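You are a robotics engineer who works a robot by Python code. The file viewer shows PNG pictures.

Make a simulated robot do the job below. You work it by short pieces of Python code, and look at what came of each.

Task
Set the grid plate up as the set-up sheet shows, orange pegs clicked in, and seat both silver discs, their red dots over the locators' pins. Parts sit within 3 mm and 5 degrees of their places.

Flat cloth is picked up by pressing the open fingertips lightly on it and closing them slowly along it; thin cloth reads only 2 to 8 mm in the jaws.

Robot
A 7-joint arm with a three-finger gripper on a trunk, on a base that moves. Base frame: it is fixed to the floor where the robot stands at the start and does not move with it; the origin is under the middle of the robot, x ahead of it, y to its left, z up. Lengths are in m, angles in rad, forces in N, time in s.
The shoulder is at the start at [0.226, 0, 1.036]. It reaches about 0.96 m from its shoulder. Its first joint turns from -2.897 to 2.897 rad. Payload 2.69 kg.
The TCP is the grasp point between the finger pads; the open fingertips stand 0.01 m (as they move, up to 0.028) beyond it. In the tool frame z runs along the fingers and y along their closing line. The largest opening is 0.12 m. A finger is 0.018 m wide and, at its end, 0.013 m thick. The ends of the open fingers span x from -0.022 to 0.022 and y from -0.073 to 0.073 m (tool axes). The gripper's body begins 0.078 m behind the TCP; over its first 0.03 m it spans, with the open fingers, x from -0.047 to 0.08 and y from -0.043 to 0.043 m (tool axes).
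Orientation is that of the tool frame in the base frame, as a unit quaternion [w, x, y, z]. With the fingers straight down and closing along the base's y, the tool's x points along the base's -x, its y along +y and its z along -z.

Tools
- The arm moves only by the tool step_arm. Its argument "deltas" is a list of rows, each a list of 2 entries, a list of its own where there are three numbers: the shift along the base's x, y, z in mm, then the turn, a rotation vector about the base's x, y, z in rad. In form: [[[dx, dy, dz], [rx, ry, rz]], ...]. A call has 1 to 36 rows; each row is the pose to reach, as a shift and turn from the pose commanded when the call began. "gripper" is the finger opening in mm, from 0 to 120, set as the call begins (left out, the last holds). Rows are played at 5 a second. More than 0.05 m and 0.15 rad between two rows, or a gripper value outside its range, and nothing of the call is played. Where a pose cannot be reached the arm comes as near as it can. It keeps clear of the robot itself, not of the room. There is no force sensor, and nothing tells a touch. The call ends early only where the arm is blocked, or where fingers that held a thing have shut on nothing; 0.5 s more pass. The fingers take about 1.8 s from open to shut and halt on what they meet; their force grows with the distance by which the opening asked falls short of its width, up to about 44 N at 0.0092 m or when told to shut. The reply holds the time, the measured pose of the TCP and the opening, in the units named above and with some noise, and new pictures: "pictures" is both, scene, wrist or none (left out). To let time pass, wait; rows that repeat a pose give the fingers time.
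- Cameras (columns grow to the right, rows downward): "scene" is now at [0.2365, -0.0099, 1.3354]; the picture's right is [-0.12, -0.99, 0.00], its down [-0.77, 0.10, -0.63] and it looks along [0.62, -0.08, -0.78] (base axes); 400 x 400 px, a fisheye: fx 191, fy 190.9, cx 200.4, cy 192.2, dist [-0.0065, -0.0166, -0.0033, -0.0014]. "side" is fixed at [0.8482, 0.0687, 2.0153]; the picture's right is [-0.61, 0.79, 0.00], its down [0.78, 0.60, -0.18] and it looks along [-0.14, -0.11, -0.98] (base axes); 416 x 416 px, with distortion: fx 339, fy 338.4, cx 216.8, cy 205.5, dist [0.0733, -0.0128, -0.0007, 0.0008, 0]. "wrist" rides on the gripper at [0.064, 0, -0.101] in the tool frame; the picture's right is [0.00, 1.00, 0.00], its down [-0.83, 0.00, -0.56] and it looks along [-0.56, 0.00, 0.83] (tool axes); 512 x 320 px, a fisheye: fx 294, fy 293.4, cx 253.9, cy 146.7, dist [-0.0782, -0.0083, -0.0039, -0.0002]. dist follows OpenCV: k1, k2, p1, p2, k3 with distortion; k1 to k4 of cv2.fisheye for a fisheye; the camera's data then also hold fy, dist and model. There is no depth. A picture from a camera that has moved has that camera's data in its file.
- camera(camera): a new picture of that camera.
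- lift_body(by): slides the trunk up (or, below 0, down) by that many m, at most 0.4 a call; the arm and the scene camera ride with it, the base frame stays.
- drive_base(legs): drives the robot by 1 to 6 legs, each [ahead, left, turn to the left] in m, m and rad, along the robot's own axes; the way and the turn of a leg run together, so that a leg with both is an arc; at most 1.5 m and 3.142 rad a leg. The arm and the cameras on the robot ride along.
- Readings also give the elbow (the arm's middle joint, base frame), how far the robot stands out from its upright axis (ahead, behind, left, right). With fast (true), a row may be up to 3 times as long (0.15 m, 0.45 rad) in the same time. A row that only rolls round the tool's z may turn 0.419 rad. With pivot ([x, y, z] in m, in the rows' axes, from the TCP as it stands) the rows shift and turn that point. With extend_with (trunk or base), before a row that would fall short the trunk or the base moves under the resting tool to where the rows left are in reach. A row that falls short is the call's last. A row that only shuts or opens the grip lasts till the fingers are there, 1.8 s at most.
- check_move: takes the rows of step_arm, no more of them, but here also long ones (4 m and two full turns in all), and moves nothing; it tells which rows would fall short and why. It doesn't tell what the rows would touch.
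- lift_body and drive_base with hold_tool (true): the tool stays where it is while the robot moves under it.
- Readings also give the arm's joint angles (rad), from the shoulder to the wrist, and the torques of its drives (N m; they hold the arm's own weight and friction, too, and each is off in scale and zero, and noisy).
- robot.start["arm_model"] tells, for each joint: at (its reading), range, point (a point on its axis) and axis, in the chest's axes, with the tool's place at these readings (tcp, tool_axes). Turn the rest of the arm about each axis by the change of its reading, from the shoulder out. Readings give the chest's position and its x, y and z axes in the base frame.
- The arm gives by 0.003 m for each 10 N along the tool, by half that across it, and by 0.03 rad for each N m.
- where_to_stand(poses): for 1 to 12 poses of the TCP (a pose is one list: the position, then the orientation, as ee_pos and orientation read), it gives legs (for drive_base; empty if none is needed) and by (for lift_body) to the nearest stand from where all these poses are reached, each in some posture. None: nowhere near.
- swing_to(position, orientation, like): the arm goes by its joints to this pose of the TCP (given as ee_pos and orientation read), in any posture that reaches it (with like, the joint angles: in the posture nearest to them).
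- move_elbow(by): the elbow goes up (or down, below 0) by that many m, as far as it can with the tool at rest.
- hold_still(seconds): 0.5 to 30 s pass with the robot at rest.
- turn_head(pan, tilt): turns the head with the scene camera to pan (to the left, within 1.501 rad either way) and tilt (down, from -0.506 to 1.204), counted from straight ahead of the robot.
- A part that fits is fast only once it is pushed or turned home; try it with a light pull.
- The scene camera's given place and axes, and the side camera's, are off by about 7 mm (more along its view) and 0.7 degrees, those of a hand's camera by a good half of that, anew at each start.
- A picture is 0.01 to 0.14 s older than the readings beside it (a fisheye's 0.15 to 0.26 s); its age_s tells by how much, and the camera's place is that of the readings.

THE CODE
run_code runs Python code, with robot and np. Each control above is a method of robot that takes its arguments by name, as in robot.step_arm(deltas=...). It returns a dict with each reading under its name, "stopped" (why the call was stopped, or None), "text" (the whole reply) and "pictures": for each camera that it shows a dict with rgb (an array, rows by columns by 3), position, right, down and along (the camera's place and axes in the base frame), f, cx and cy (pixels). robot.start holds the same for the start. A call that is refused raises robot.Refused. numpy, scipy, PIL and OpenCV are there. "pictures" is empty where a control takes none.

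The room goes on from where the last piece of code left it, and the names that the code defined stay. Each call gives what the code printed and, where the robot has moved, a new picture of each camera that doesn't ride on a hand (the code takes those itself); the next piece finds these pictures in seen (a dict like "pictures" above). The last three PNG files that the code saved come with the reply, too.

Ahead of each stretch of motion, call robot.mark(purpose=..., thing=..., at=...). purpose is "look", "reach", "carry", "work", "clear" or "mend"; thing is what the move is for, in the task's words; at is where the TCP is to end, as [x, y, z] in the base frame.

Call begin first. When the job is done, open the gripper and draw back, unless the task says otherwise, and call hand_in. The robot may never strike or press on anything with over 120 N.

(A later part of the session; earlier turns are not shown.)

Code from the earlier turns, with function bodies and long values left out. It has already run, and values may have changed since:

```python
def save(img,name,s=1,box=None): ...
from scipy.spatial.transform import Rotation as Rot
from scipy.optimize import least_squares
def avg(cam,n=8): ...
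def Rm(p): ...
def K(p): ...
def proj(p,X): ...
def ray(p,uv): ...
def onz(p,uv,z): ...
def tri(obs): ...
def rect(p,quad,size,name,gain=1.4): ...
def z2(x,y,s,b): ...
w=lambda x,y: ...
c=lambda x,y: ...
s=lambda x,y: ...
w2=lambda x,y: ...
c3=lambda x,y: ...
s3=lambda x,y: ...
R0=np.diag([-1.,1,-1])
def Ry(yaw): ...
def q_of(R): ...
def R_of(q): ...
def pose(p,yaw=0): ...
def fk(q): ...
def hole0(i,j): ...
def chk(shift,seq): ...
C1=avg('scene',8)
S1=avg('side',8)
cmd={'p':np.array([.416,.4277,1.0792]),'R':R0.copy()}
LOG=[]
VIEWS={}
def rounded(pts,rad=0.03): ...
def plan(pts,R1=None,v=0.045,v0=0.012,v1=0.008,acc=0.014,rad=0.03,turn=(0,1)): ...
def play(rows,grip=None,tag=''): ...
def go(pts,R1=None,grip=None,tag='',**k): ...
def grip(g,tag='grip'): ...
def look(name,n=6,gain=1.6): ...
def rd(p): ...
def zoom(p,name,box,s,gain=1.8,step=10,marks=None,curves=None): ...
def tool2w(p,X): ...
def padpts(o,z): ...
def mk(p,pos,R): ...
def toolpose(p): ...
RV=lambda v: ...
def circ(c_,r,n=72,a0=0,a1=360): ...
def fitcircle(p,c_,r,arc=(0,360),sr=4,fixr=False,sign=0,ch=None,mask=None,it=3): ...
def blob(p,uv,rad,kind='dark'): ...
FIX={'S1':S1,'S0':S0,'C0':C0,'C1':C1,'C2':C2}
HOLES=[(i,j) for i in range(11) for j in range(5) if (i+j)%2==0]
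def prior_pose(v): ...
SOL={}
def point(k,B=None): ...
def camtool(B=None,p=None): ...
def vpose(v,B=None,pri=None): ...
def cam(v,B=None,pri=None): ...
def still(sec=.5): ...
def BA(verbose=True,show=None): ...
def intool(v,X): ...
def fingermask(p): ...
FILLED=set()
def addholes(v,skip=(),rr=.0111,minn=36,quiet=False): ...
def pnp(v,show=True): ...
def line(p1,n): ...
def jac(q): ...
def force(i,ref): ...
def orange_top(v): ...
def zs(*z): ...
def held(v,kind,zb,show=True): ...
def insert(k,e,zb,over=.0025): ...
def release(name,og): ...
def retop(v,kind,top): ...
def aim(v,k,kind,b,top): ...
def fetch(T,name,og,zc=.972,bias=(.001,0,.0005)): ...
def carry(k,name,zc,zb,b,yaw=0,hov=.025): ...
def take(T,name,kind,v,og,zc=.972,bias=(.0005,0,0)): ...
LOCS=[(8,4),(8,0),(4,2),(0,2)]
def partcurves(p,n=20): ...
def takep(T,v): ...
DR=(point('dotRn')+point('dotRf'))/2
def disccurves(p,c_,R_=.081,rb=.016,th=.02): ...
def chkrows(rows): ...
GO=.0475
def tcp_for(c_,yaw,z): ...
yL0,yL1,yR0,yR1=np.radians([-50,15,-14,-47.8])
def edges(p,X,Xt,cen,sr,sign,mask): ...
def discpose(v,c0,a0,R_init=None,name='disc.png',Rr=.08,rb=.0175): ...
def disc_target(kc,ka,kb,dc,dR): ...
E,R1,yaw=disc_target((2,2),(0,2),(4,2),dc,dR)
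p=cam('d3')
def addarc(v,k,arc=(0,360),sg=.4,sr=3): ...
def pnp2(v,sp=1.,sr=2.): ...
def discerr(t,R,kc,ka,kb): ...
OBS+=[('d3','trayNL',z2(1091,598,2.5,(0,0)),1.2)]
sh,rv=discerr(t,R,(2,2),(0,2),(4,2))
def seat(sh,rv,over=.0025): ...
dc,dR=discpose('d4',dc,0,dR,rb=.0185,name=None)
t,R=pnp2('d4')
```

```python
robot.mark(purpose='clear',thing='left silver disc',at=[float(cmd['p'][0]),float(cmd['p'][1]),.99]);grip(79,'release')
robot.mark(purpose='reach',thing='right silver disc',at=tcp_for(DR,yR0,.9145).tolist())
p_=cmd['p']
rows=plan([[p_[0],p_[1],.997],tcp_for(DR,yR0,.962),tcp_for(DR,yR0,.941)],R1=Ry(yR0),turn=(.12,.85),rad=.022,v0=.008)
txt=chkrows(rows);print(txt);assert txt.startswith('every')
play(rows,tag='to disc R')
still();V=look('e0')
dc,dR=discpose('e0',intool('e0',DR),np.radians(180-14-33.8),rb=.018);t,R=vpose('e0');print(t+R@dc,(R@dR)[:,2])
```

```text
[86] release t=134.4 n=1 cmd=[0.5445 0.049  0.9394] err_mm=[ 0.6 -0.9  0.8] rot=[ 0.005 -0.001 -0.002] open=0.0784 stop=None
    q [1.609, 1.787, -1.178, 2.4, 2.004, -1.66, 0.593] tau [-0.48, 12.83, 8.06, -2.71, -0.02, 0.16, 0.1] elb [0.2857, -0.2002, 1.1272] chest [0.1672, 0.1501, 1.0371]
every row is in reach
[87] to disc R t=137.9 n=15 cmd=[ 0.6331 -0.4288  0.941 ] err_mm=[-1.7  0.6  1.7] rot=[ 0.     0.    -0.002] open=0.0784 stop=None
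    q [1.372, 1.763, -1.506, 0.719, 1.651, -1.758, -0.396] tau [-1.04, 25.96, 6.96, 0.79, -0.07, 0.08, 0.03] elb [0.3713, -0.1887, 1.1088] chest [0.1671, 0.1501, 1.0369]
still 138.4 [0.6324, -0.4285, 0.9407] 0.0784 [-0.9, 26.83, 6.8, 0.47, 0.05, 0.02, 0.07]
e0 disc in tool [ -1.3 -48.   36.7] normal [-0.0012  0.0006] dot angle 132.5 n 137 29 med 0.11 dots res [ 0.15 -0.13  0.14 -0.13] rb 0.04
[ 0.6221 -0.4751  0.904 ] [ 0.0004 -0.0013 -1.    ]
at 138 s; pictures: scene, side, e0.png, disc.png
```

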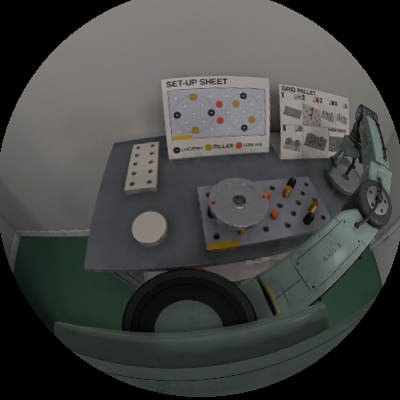

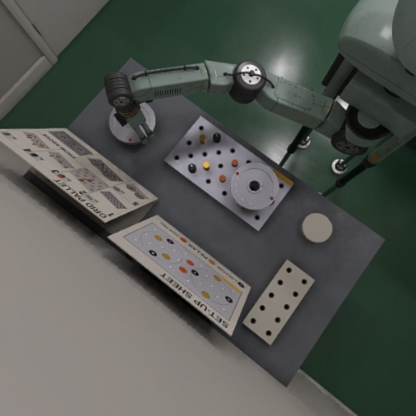

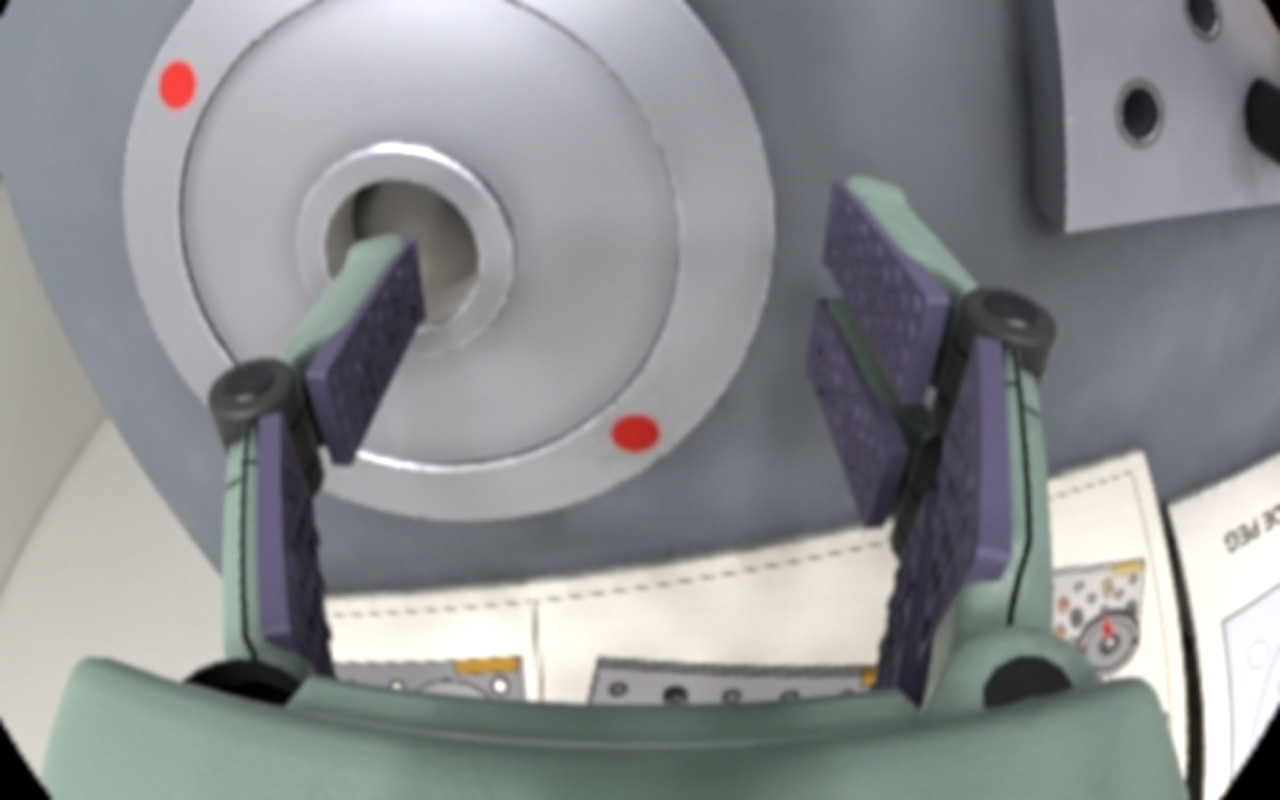

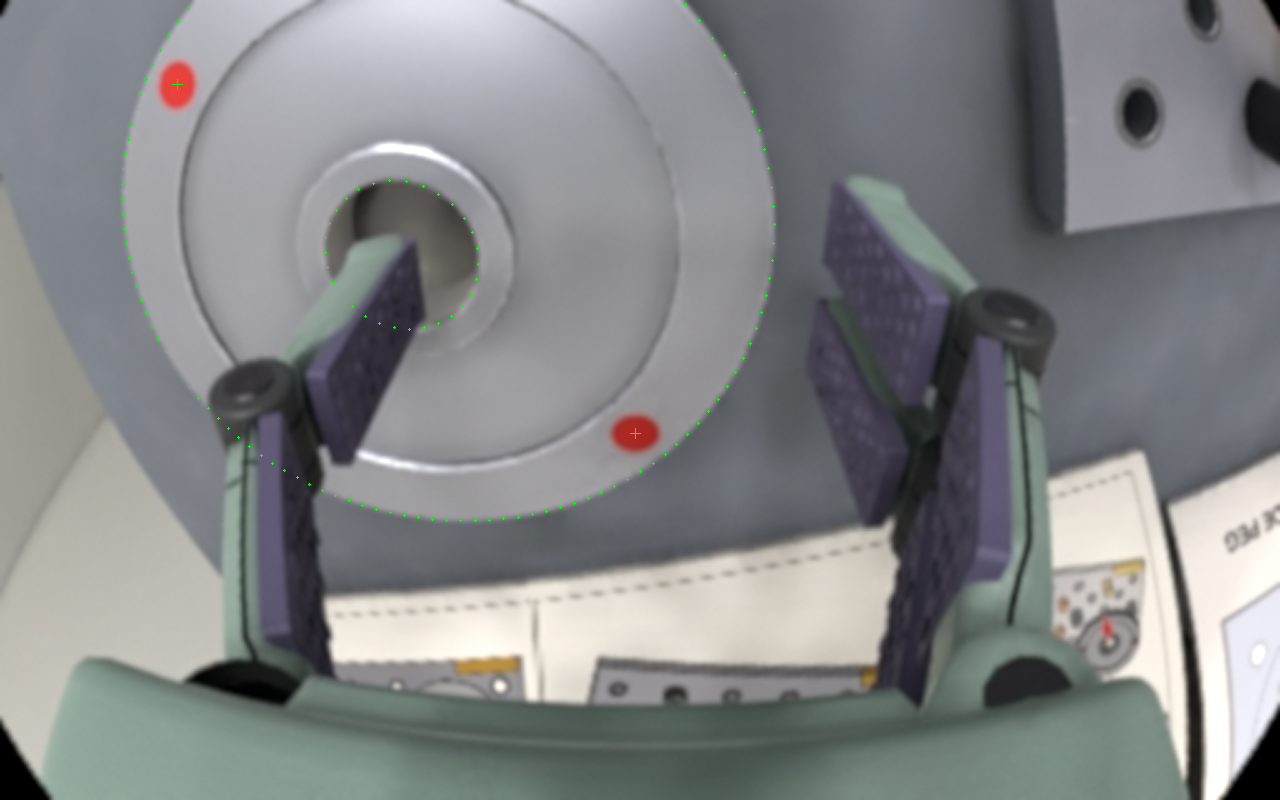

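```python
T=cmd['p']+cmd['R']@[dc[0]*.8,dc[1]+GO,dc[2]-.0095]
go([T],tag='down disc R',v=.012,v1=.005)
r=grip(0);look('e1');dc,dR=discpose('e1',[0,-.0477,.01],0,dR,rb=.018,name=None);assert abs(r['opening']-.064)<.002 and np.abs(dR[:2,2]).max()<.02
E,R1,yaw=disc_target((8,2),(8,4),(8,0),dc,dR);print(E,np.degrees(yaw))
robot.mark(purpose='carry',thing='right silver disc',at=E.tolist())
p_=cmd['p']
rows=plan([[p_[0],p_[1],.977],[E[0],E[1],.977],E+[0,0,.018]],R1=R1,v=.035,acc=.008,v0=.005,v1=.005,turn=(.12,.9))
txt=chkrows(rows);print(txt);assert txt.startswith('every')
play(rows,tag='carry disc R')
still();V=look('e2');dc,dR=discpose('e2',dc,0,dR,rb=.018,name=None)
p=cam('e2');zoom(p,'a.png',(0,0,512,320),2.5,curves=partcurves(p)+[proj(p,circ(point(k_),.008,16)) for k_ in HOLES if k_ not in FILLED]+disccurves(p,point((2,2))+[0,0,.0543],.08,.018),step=0);
print({k_:proj(p,point(k_))[0].round().tolist() for k_ in HOLES if k_[0]>4})
```

```text
[89] down disc R t=139.3 n=3 cmd=[ 0.634  -0.4295  0.9138] err_mm=[ 0.8 -0.2  0.6] rot=[-0.002  0.002 -0.002] open=0.0784 stop=None
    q [1.386, 1.721, -1.508, 0.757, 1.627, -1.724, -0.377] tau [0.13, 26.58, 7.38, 0.51, 0.05, 0.07, 0.05] elb [0.3643, -0.1925, 1.0924] chest [0.1673, 0.15, 1.0369]
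[90] grip t=140.5 n=1 cmd=[ 0.634  -0.4295  0.9138] err_mm=[ 0.4 -0.4  1. ] rot=[-0.002  0.    -0.002] open=0.064 stop=None
    q [1.388, 1.723, -1.506, 0.759, 1.627, -1.723, -0.375] tau [-0.76, 26.08, 6.7, 0.38, 0.09, 0.03, 0.01] elb [0.3656, -0.1901, 1.0913] chest [0.1672, 0.1501, 1.0369]
e1 disc in tool [ -0.3 -47.8   9.9] normal [0.0001 0.002 ] dot angle 131.87 n 135 14 med 0.11 dots res [ 0.16 -0.17  0.11 -0.2 ] rb 0.07
[ 0.5927 -0.175   0.942 ] -48.13988984413227
every row is in reach
[91] carry disc R t=143.5 n=13 cmd=[ 0.5927 -0.175   0.96  ] err_mm=[-0.8  0.2 -0.2] rot=[ 0.005 -0.009 -0.002] open=0.064 stop=None
    q [1.759, 1.826, -1.34, 1.862, 1.885, -1.702, 0.995] tau [-1.51, 19.08, 13.04, -3.07, -0.26, -0.26, -0.01] elb [0.236, -0.195, 1.1364] chest [0.1664, 0.1506, 1.0367]
still 144.0 [0.5918, -0.1748, 0.9596] 0.064 [-1.27, 19.37, 12.74, -2.58, -0.24, -0.24, 0.0]
e2 disc in tool [ -0.4 -47.9   9.9] normal [0.0025 0.0028] dot angle 131.82 n 131 15 med 0.1 dots res [ 0.06 -0.15  0.03 -0.12] rb 0.48
{(5, 1): [244.0, -73.0], (5, 3): [327.0, -3.0], (6, 0): [165.0, -62.0], (6, 2): [248.0, -4.0], (6, 4): [326.0, 68.0], (7, 1): [170.0, 4.0], (7, 3): [252.0, 69.0], (8, 0): [105.0, 19.0], (8, 2): [179.0, 74.0], (8, 4): [255.0, 133.0], (9, 1): [116.0, 82.0], (9, 3): [189.0, 136.0], (10, 0): [68.0, 91.0], (10, 2): [131.0, 139.0], (10, 4): [199.0, 185.0]}
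at 144 s; pictures: scene, side, e1.png, e2.png, a.png
```

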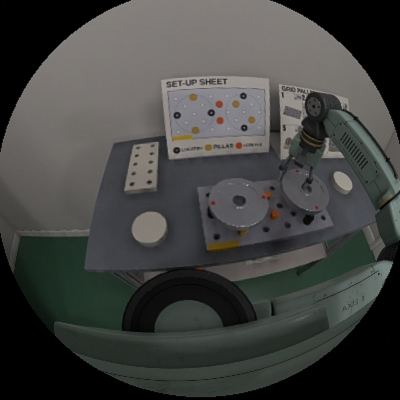

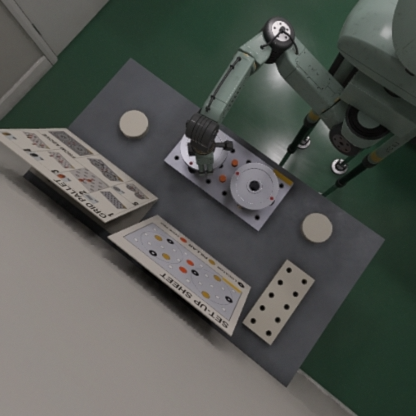

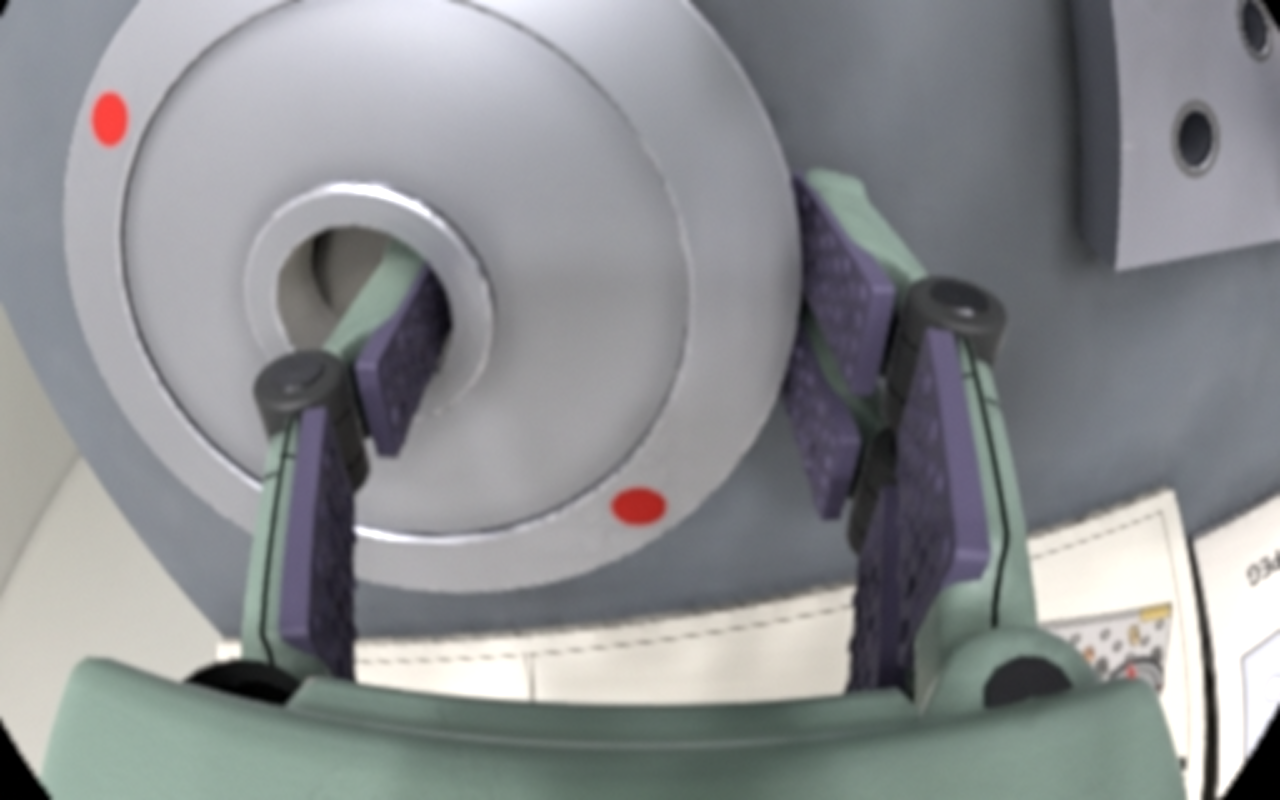

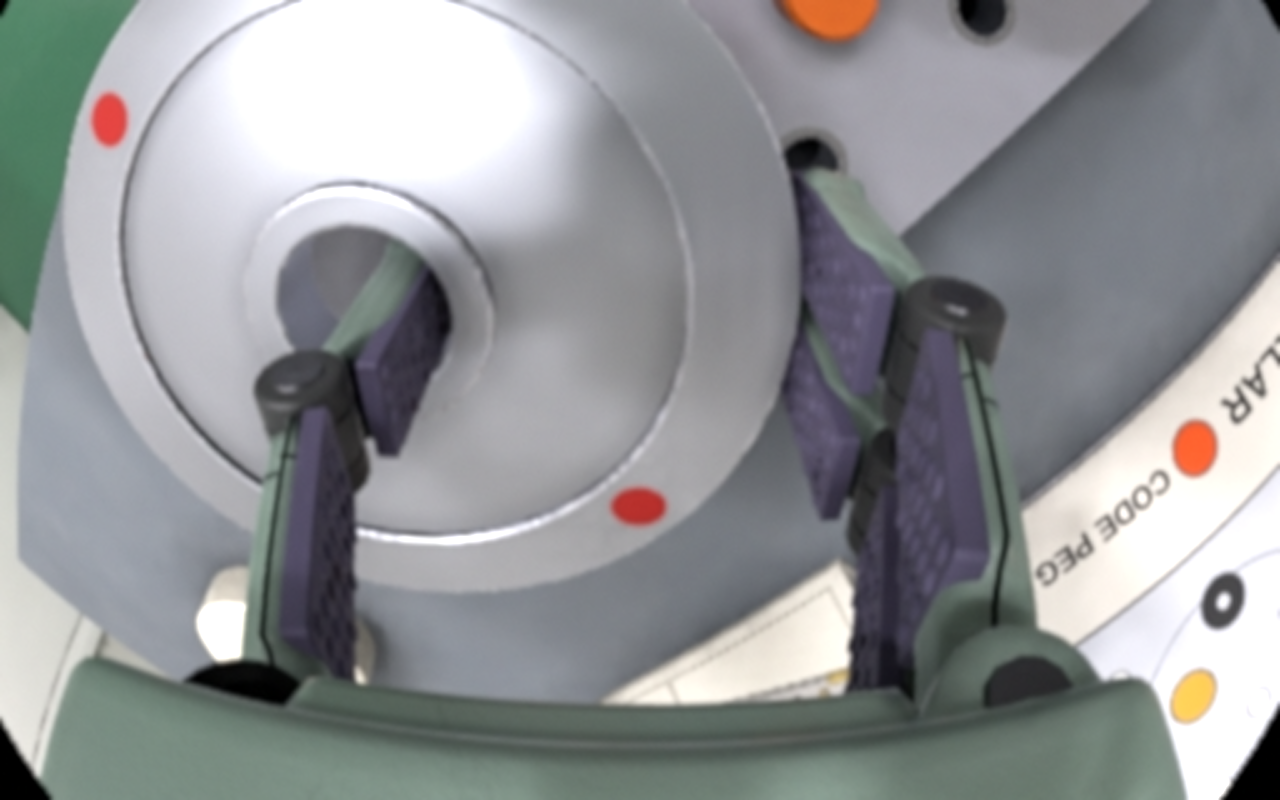

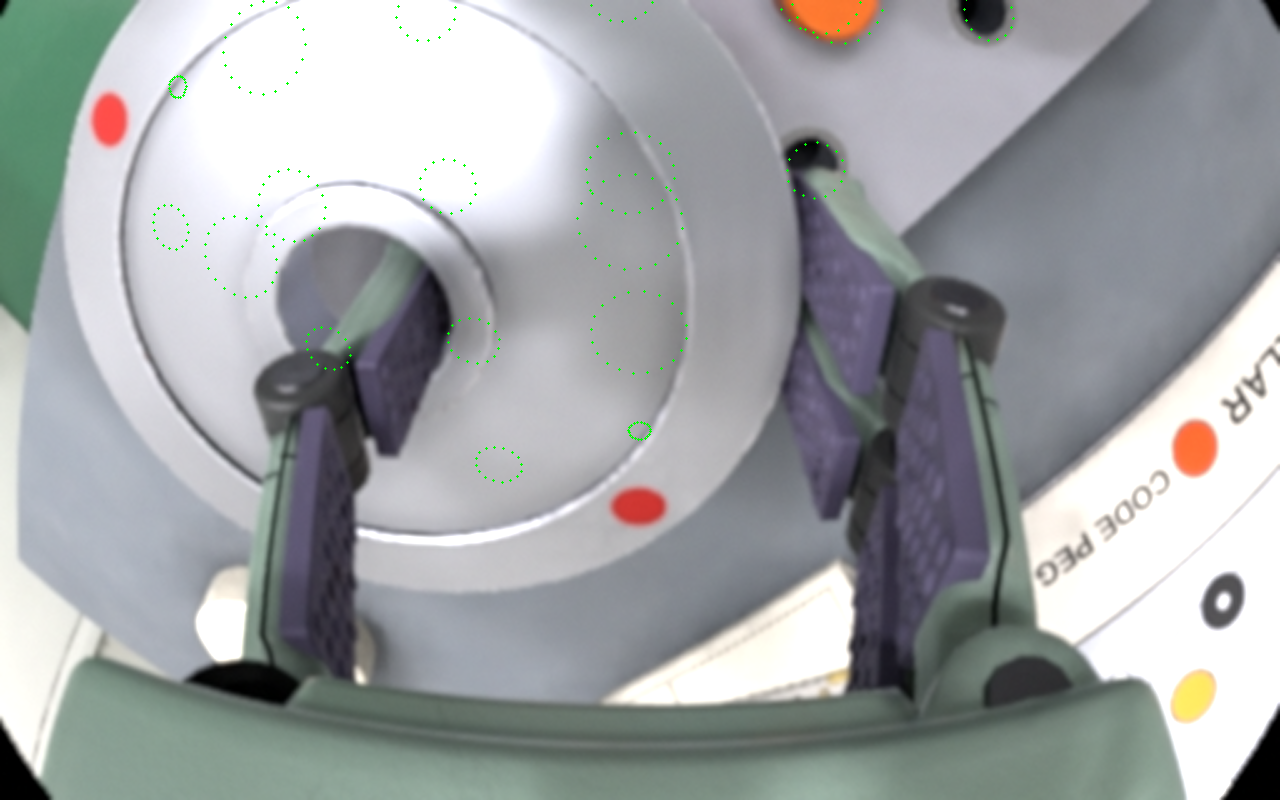

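```python
addarc('e2',(4,4),(-160,60),sr=4);addarc('e2',(6,4),(45,190),sr=4)
p=cam('e2');f=fitcircle(p,point((5,3))+[0,0,.018],.011,(-110,40),sr=4,fixr=True,sign=-1,ch=[1,0,-1]);print(f['c']-point((5,3)))
X,rs=tri([(cam('p3'),blob(VIEWS['p3'],z2(1145,644,2.5,(0,0)),13,'red')),(cam('S1'),blob(S1,z2(550,719,3,(0,0)),5,'red')),(cam('C1'),blob(C1,z2(716,436,3,(0,0)),5,'red'))]);print(X,rs)
SOL['pleg']=X*1e3;OBS.append(('e2','leg',blob(V,z2(1195,447,2.5,(0,0)),15,'red'),1.))
t,R=pnp2('e2');sh,rv=discerr(t,R,(8,2),(8,4),(8,0))
```

```text
(4, 4) [-0.0026 -0.0007  0.    ] 62 0.23
(6, 4) [-0.0022 -0.0005  0.    ] 72 0.1
[-0.0017 -0.0004  0.018 ]
[ 0.84   -0.0776  0.8919] [array([0.1, 0.2]), array([0.1, 0.1]), array([0.1, 0.1])]
e2 res [[0.11, 0.3], [-0.0, -0.19], [0.86, 0.57]] pose [ 0.5936 -0.1741  0.9605] -cmd [0.9 1.  0.5] rot [ 0.001  -0.0012 -0.0009] vs readings [ 1.8  0.4  0.9  0.6 -1.3 -0.9]
socket-pin [ 0.8  1.  18.5] [ 0.9  1.  18.3] normal [0.0017 0.0048]
shift [ -0.8  -0.9 -18.6] turn [-0.0048  0.0017 -0.0001]
at 144 s; pictures: none, as the robot has not moved
```

```python
seat(sh,rv)
still();V=look('e3');dc,dR=discpose('e3',dc,0,dR,rb=.018,name=None)
addarc('e3',(4,4),(-160,60),sr=4);addarc('e3',(6,4),(70,170),sr=4,sg=1.)
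t,R=pnp2('e3');discerr(t,R,(8,2),(8,4),(8,0));
```

```text
[93] seat disc t=145.7 n=7 cmd=[ 0.5921 -0.1758  0.9389] err_mm=[ 0.6 -0.6  2.5] rot=[-0.001  0.001 -0.002] open=0.064 stop=None
    q [1.758, 1.806, -1.375, 1.881, 1.852, -1.681, 1.004] tau [-1.13, 18.5, 10.59, -2.35, -0.16, -0.59, 0.11] elb [0.2367, -0.2002, 1.1314] chest [0.1661, 0.1508, 1.0366]
F [ 1.5 -0.   4.6]
still 146.2 [0.5927, -0.1764, 0.9414] 0.064 [-0.87, 18.26, 10.46, -2.02, -0.06, -0.62, -0.05]
e3 disc in tool [ -0.4 -47.9   9.9] normal [0.0044 0.0026] dot angle 131.88 n 134 14 med 0.11 dots res [ 0.1  -0.14  0.12 -0.11] rb 0.31
(4, 4) [-0.0007 -0.0009  0.    ] 69 0.13
(6, 4) [-0.     -0.0006  0.    ] 60 0.1
e3 res [[0.18, 0.06], [-0.57, -0.49]] pose [ 0.5928 -0.1753  0.9413] -cmd [0.8 0.5 2.5] rot [-0.0001 -0.0008 -0.0005] vs readings [ 0.3  0.6  0.4  0.5 -0.1 -0.4]
socket-pin [ 0.1 -0.4 -0.7] [ 0.1 -0.3 -0.4] normal [-0.0016  0.0008]
shift [-0.2  0.4  0.6] turn [-0.0008 -0.0016  0.0007]
at 146 s; pictures: scene, side, e3.png
```

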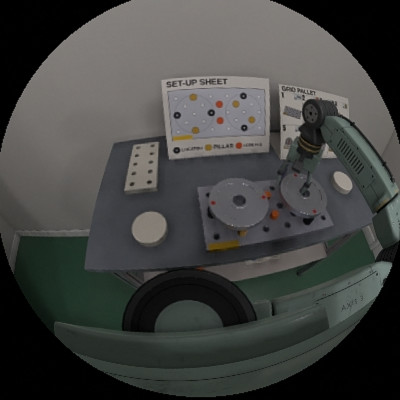

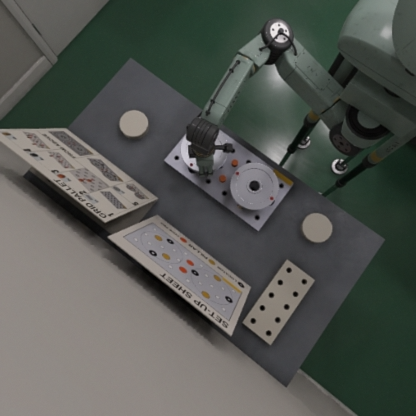

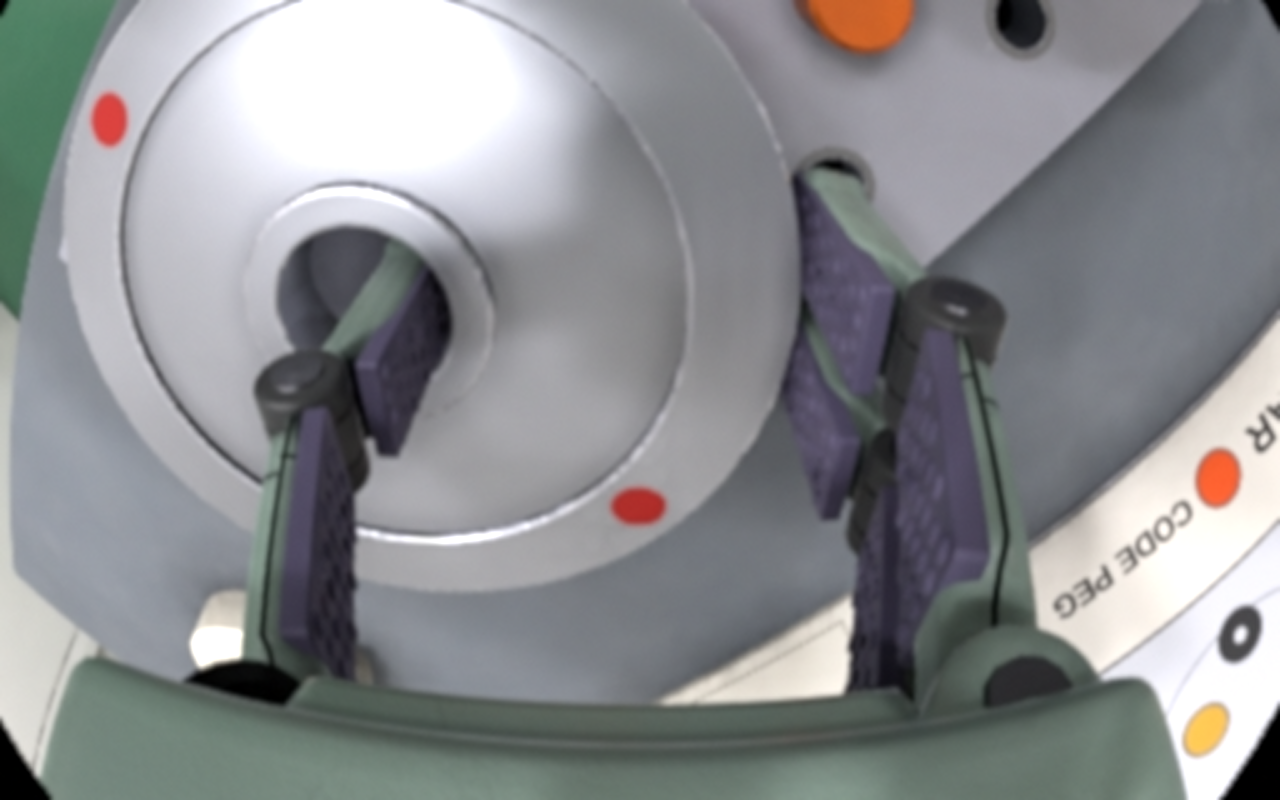

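```python
robot.mark(purpose='clear',thing='right silver disc',at=[.47,-.175,1.08]);grip(79,'release')
p_=cmd['p']
rows=plan([[p_[0],p_[1],1.005],[.47,-.175,1.08]],R1=R0,turn=(.25,1),rad=.025,v0=.008)
txt=chkrows(rows);print(txt);assert txt.startswith('every')
play(rows,tag='draw back');still();V=look('f0');addholes('f0',minn=30)
FIX['Sf']=avg('side',10);FIX['Cf']=avg('scene',10)
cu=lambda p:partcurves(p,14)+disccurves(p,point((2,2))+[0,0,.054],.08,.018)[::2]+disccurves(p,point((8,2))+[0,0,.054],.08,.018)[::2]
p=cam('f0');zoom(p,'a.png',(0,0,512,320),2.5,curves=cu(p),step=0)
p=cam('Sf');zoom(p,'b.png',(150,105,305,240),7,gain=1.4,marks=proj(p,[point(k_)+[0,0,.054] for k_ in LOCS]),step=0)
p=cam('Cf');zoom(p,'c.png',(185,160,345,260),7,gain=1.7,marks=proj(p,[point(k_)+[0,0,.054] for k_ in LOCS]),step=0);
```

```text
[95] release t=147.0 n=1 cmd=[ 0.5921 -0.1758  0.9389] err_mm=[1.  1.2 0.2] rot=[-0.001  0.001 -0.002] open=0.0789 stop=None
    q [1.758, 1.805, -1.377, 1.883, 1.848, -1.679, 1.005] tau [-0.68, 17.39, 9.83, -1.48, 0.09, 0.01, 0.03] elb [0.2337, -0.201, 1.1269] chest [0.166, 0.1509, 1.0364]
every row is in reach
[96] draw back t=149.4 n=10 cmd=[ 0.47  -0.175  1.08 ] err_mm=[-2.  -0.8  3.4] rot=[-0.002 -0.006 -0.   ] open=0.0789 stop=None
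    q [2.056, 1.906, -1.021, 1.908, 2.1, -1.932, 0.045] tau [-1.53, 15.16, 8.24, -3.43, 0.18, -0.06, 0.03] elb [0.1368, -0.1598, 1.1728] chest [0.167, 0.1502, 1.0356]
still 149.9 [0.4683, -0.1759, 1.0831] 0.0789 [-0.79, 15.13, 8.22, -3.34, 0.09, 0.04, 0.04]
[]
at 150 s; pictures: scene, side, a.png, b.png, c.png
```

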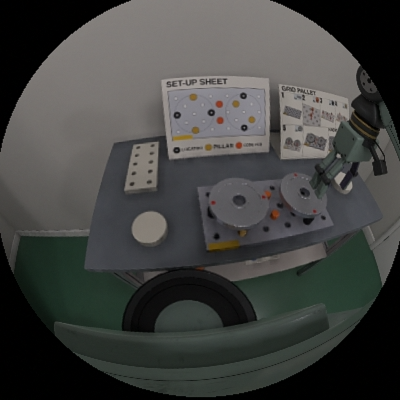

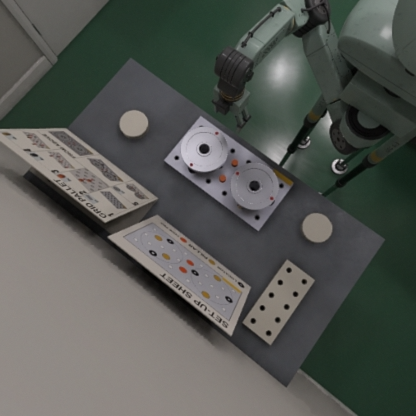

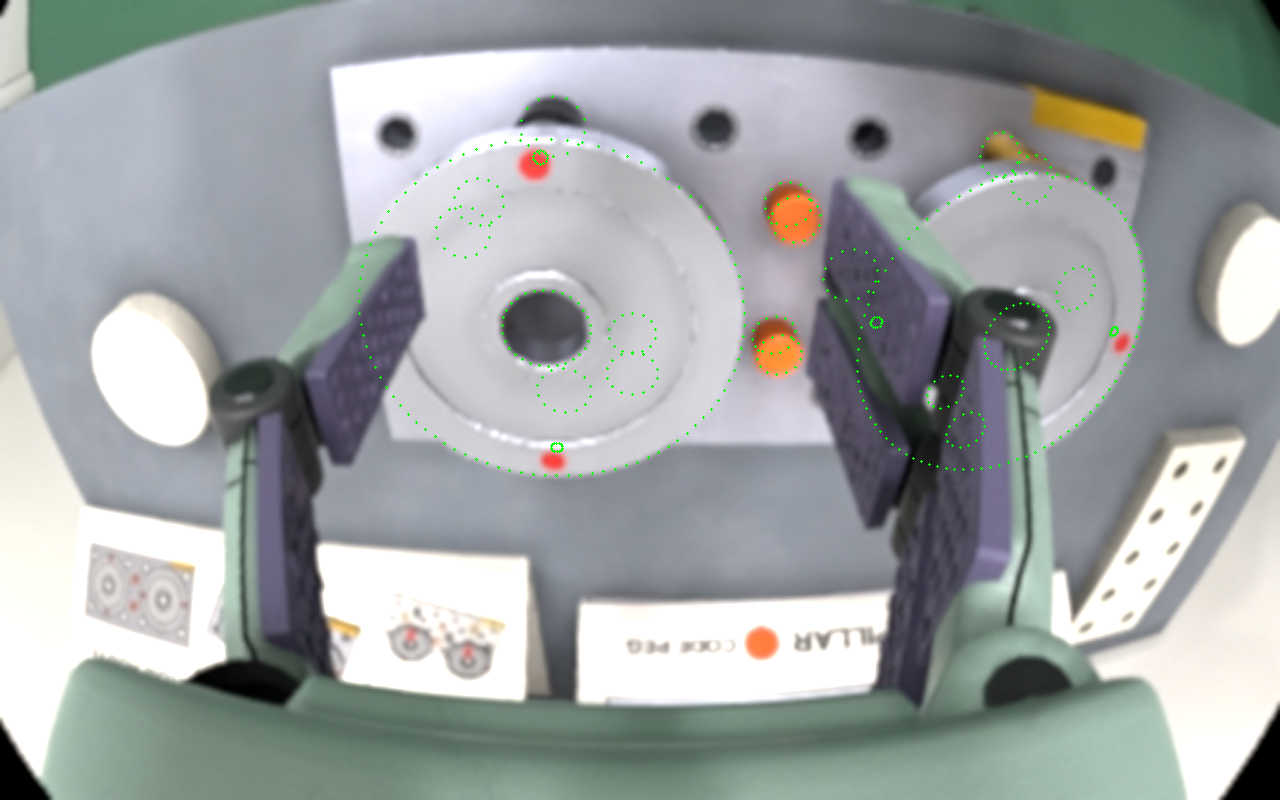

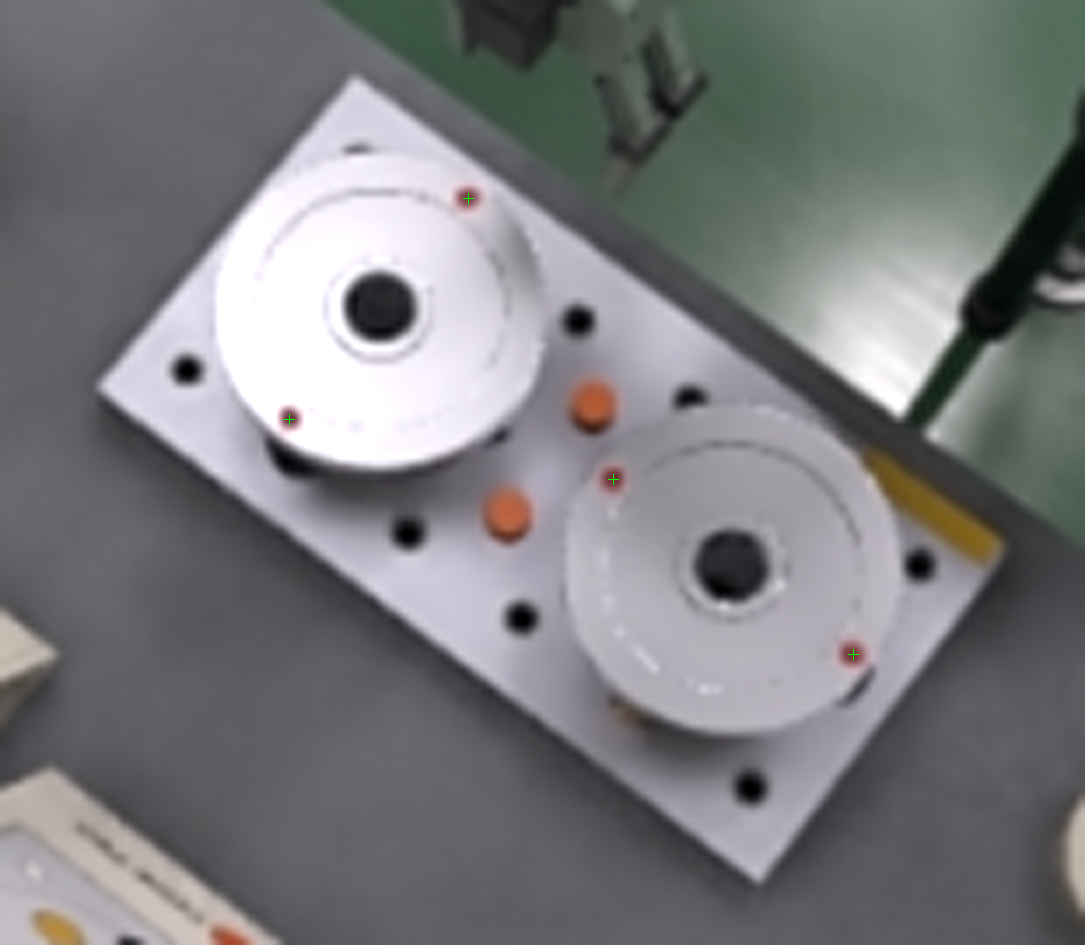

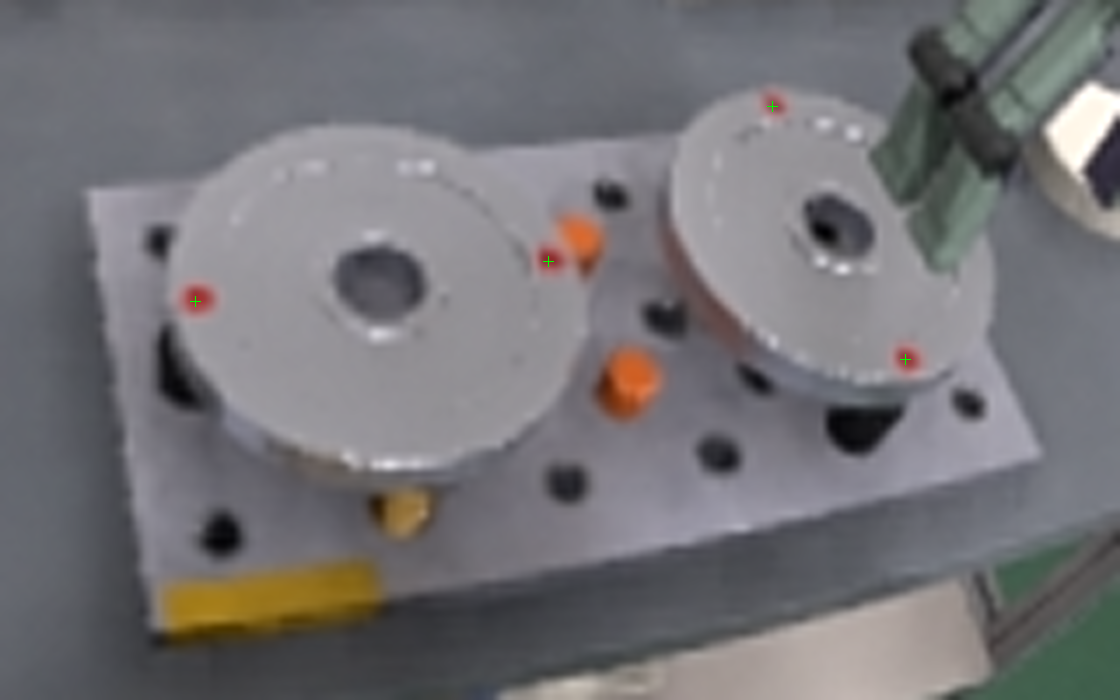

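```python
for k_ in LOCS:
    X=point(k_)+[0,0,.054];ob=[]
    for v,rad in(('Sf',4),('Cf',2.6 if k_==(4,2) else 4),('f0',9)):
        if v=='f0' and k_==(4,2): continue
        p=cam(v);ob.append((p,blob(p,proj(p,X)[0],rad,'red')))
    Y,rs=tri(ob);print(k_,np.round((Y-X)*1e3,1),rs)
```

```text
(8, 4) [-0.1 -0.4  0.8] [array([-0.1, -0.1]), array([-0.,  0.]), array([ 0.4, -0. ])]
(8, 0) [ 0.  -0.8  0.1] [array([-0.1, -0.2]), array([-0.2, -0. ]), array([ 0.2, -0.1])]
(4, 2) [ 0.5 -0.9  1.5] [array([-0.1, -0.2]), array([-0.3, -0. ])]
(0, 2) [ 0.5 -0.8  1.1] [array([-0. , -0.1]), array([-0.1, -0.1]), array([-0.1, -0.2])]
at 150 s; pictures: none, as the robot has not moved
```

Request:
hand_in()

```text
Handed in.
```

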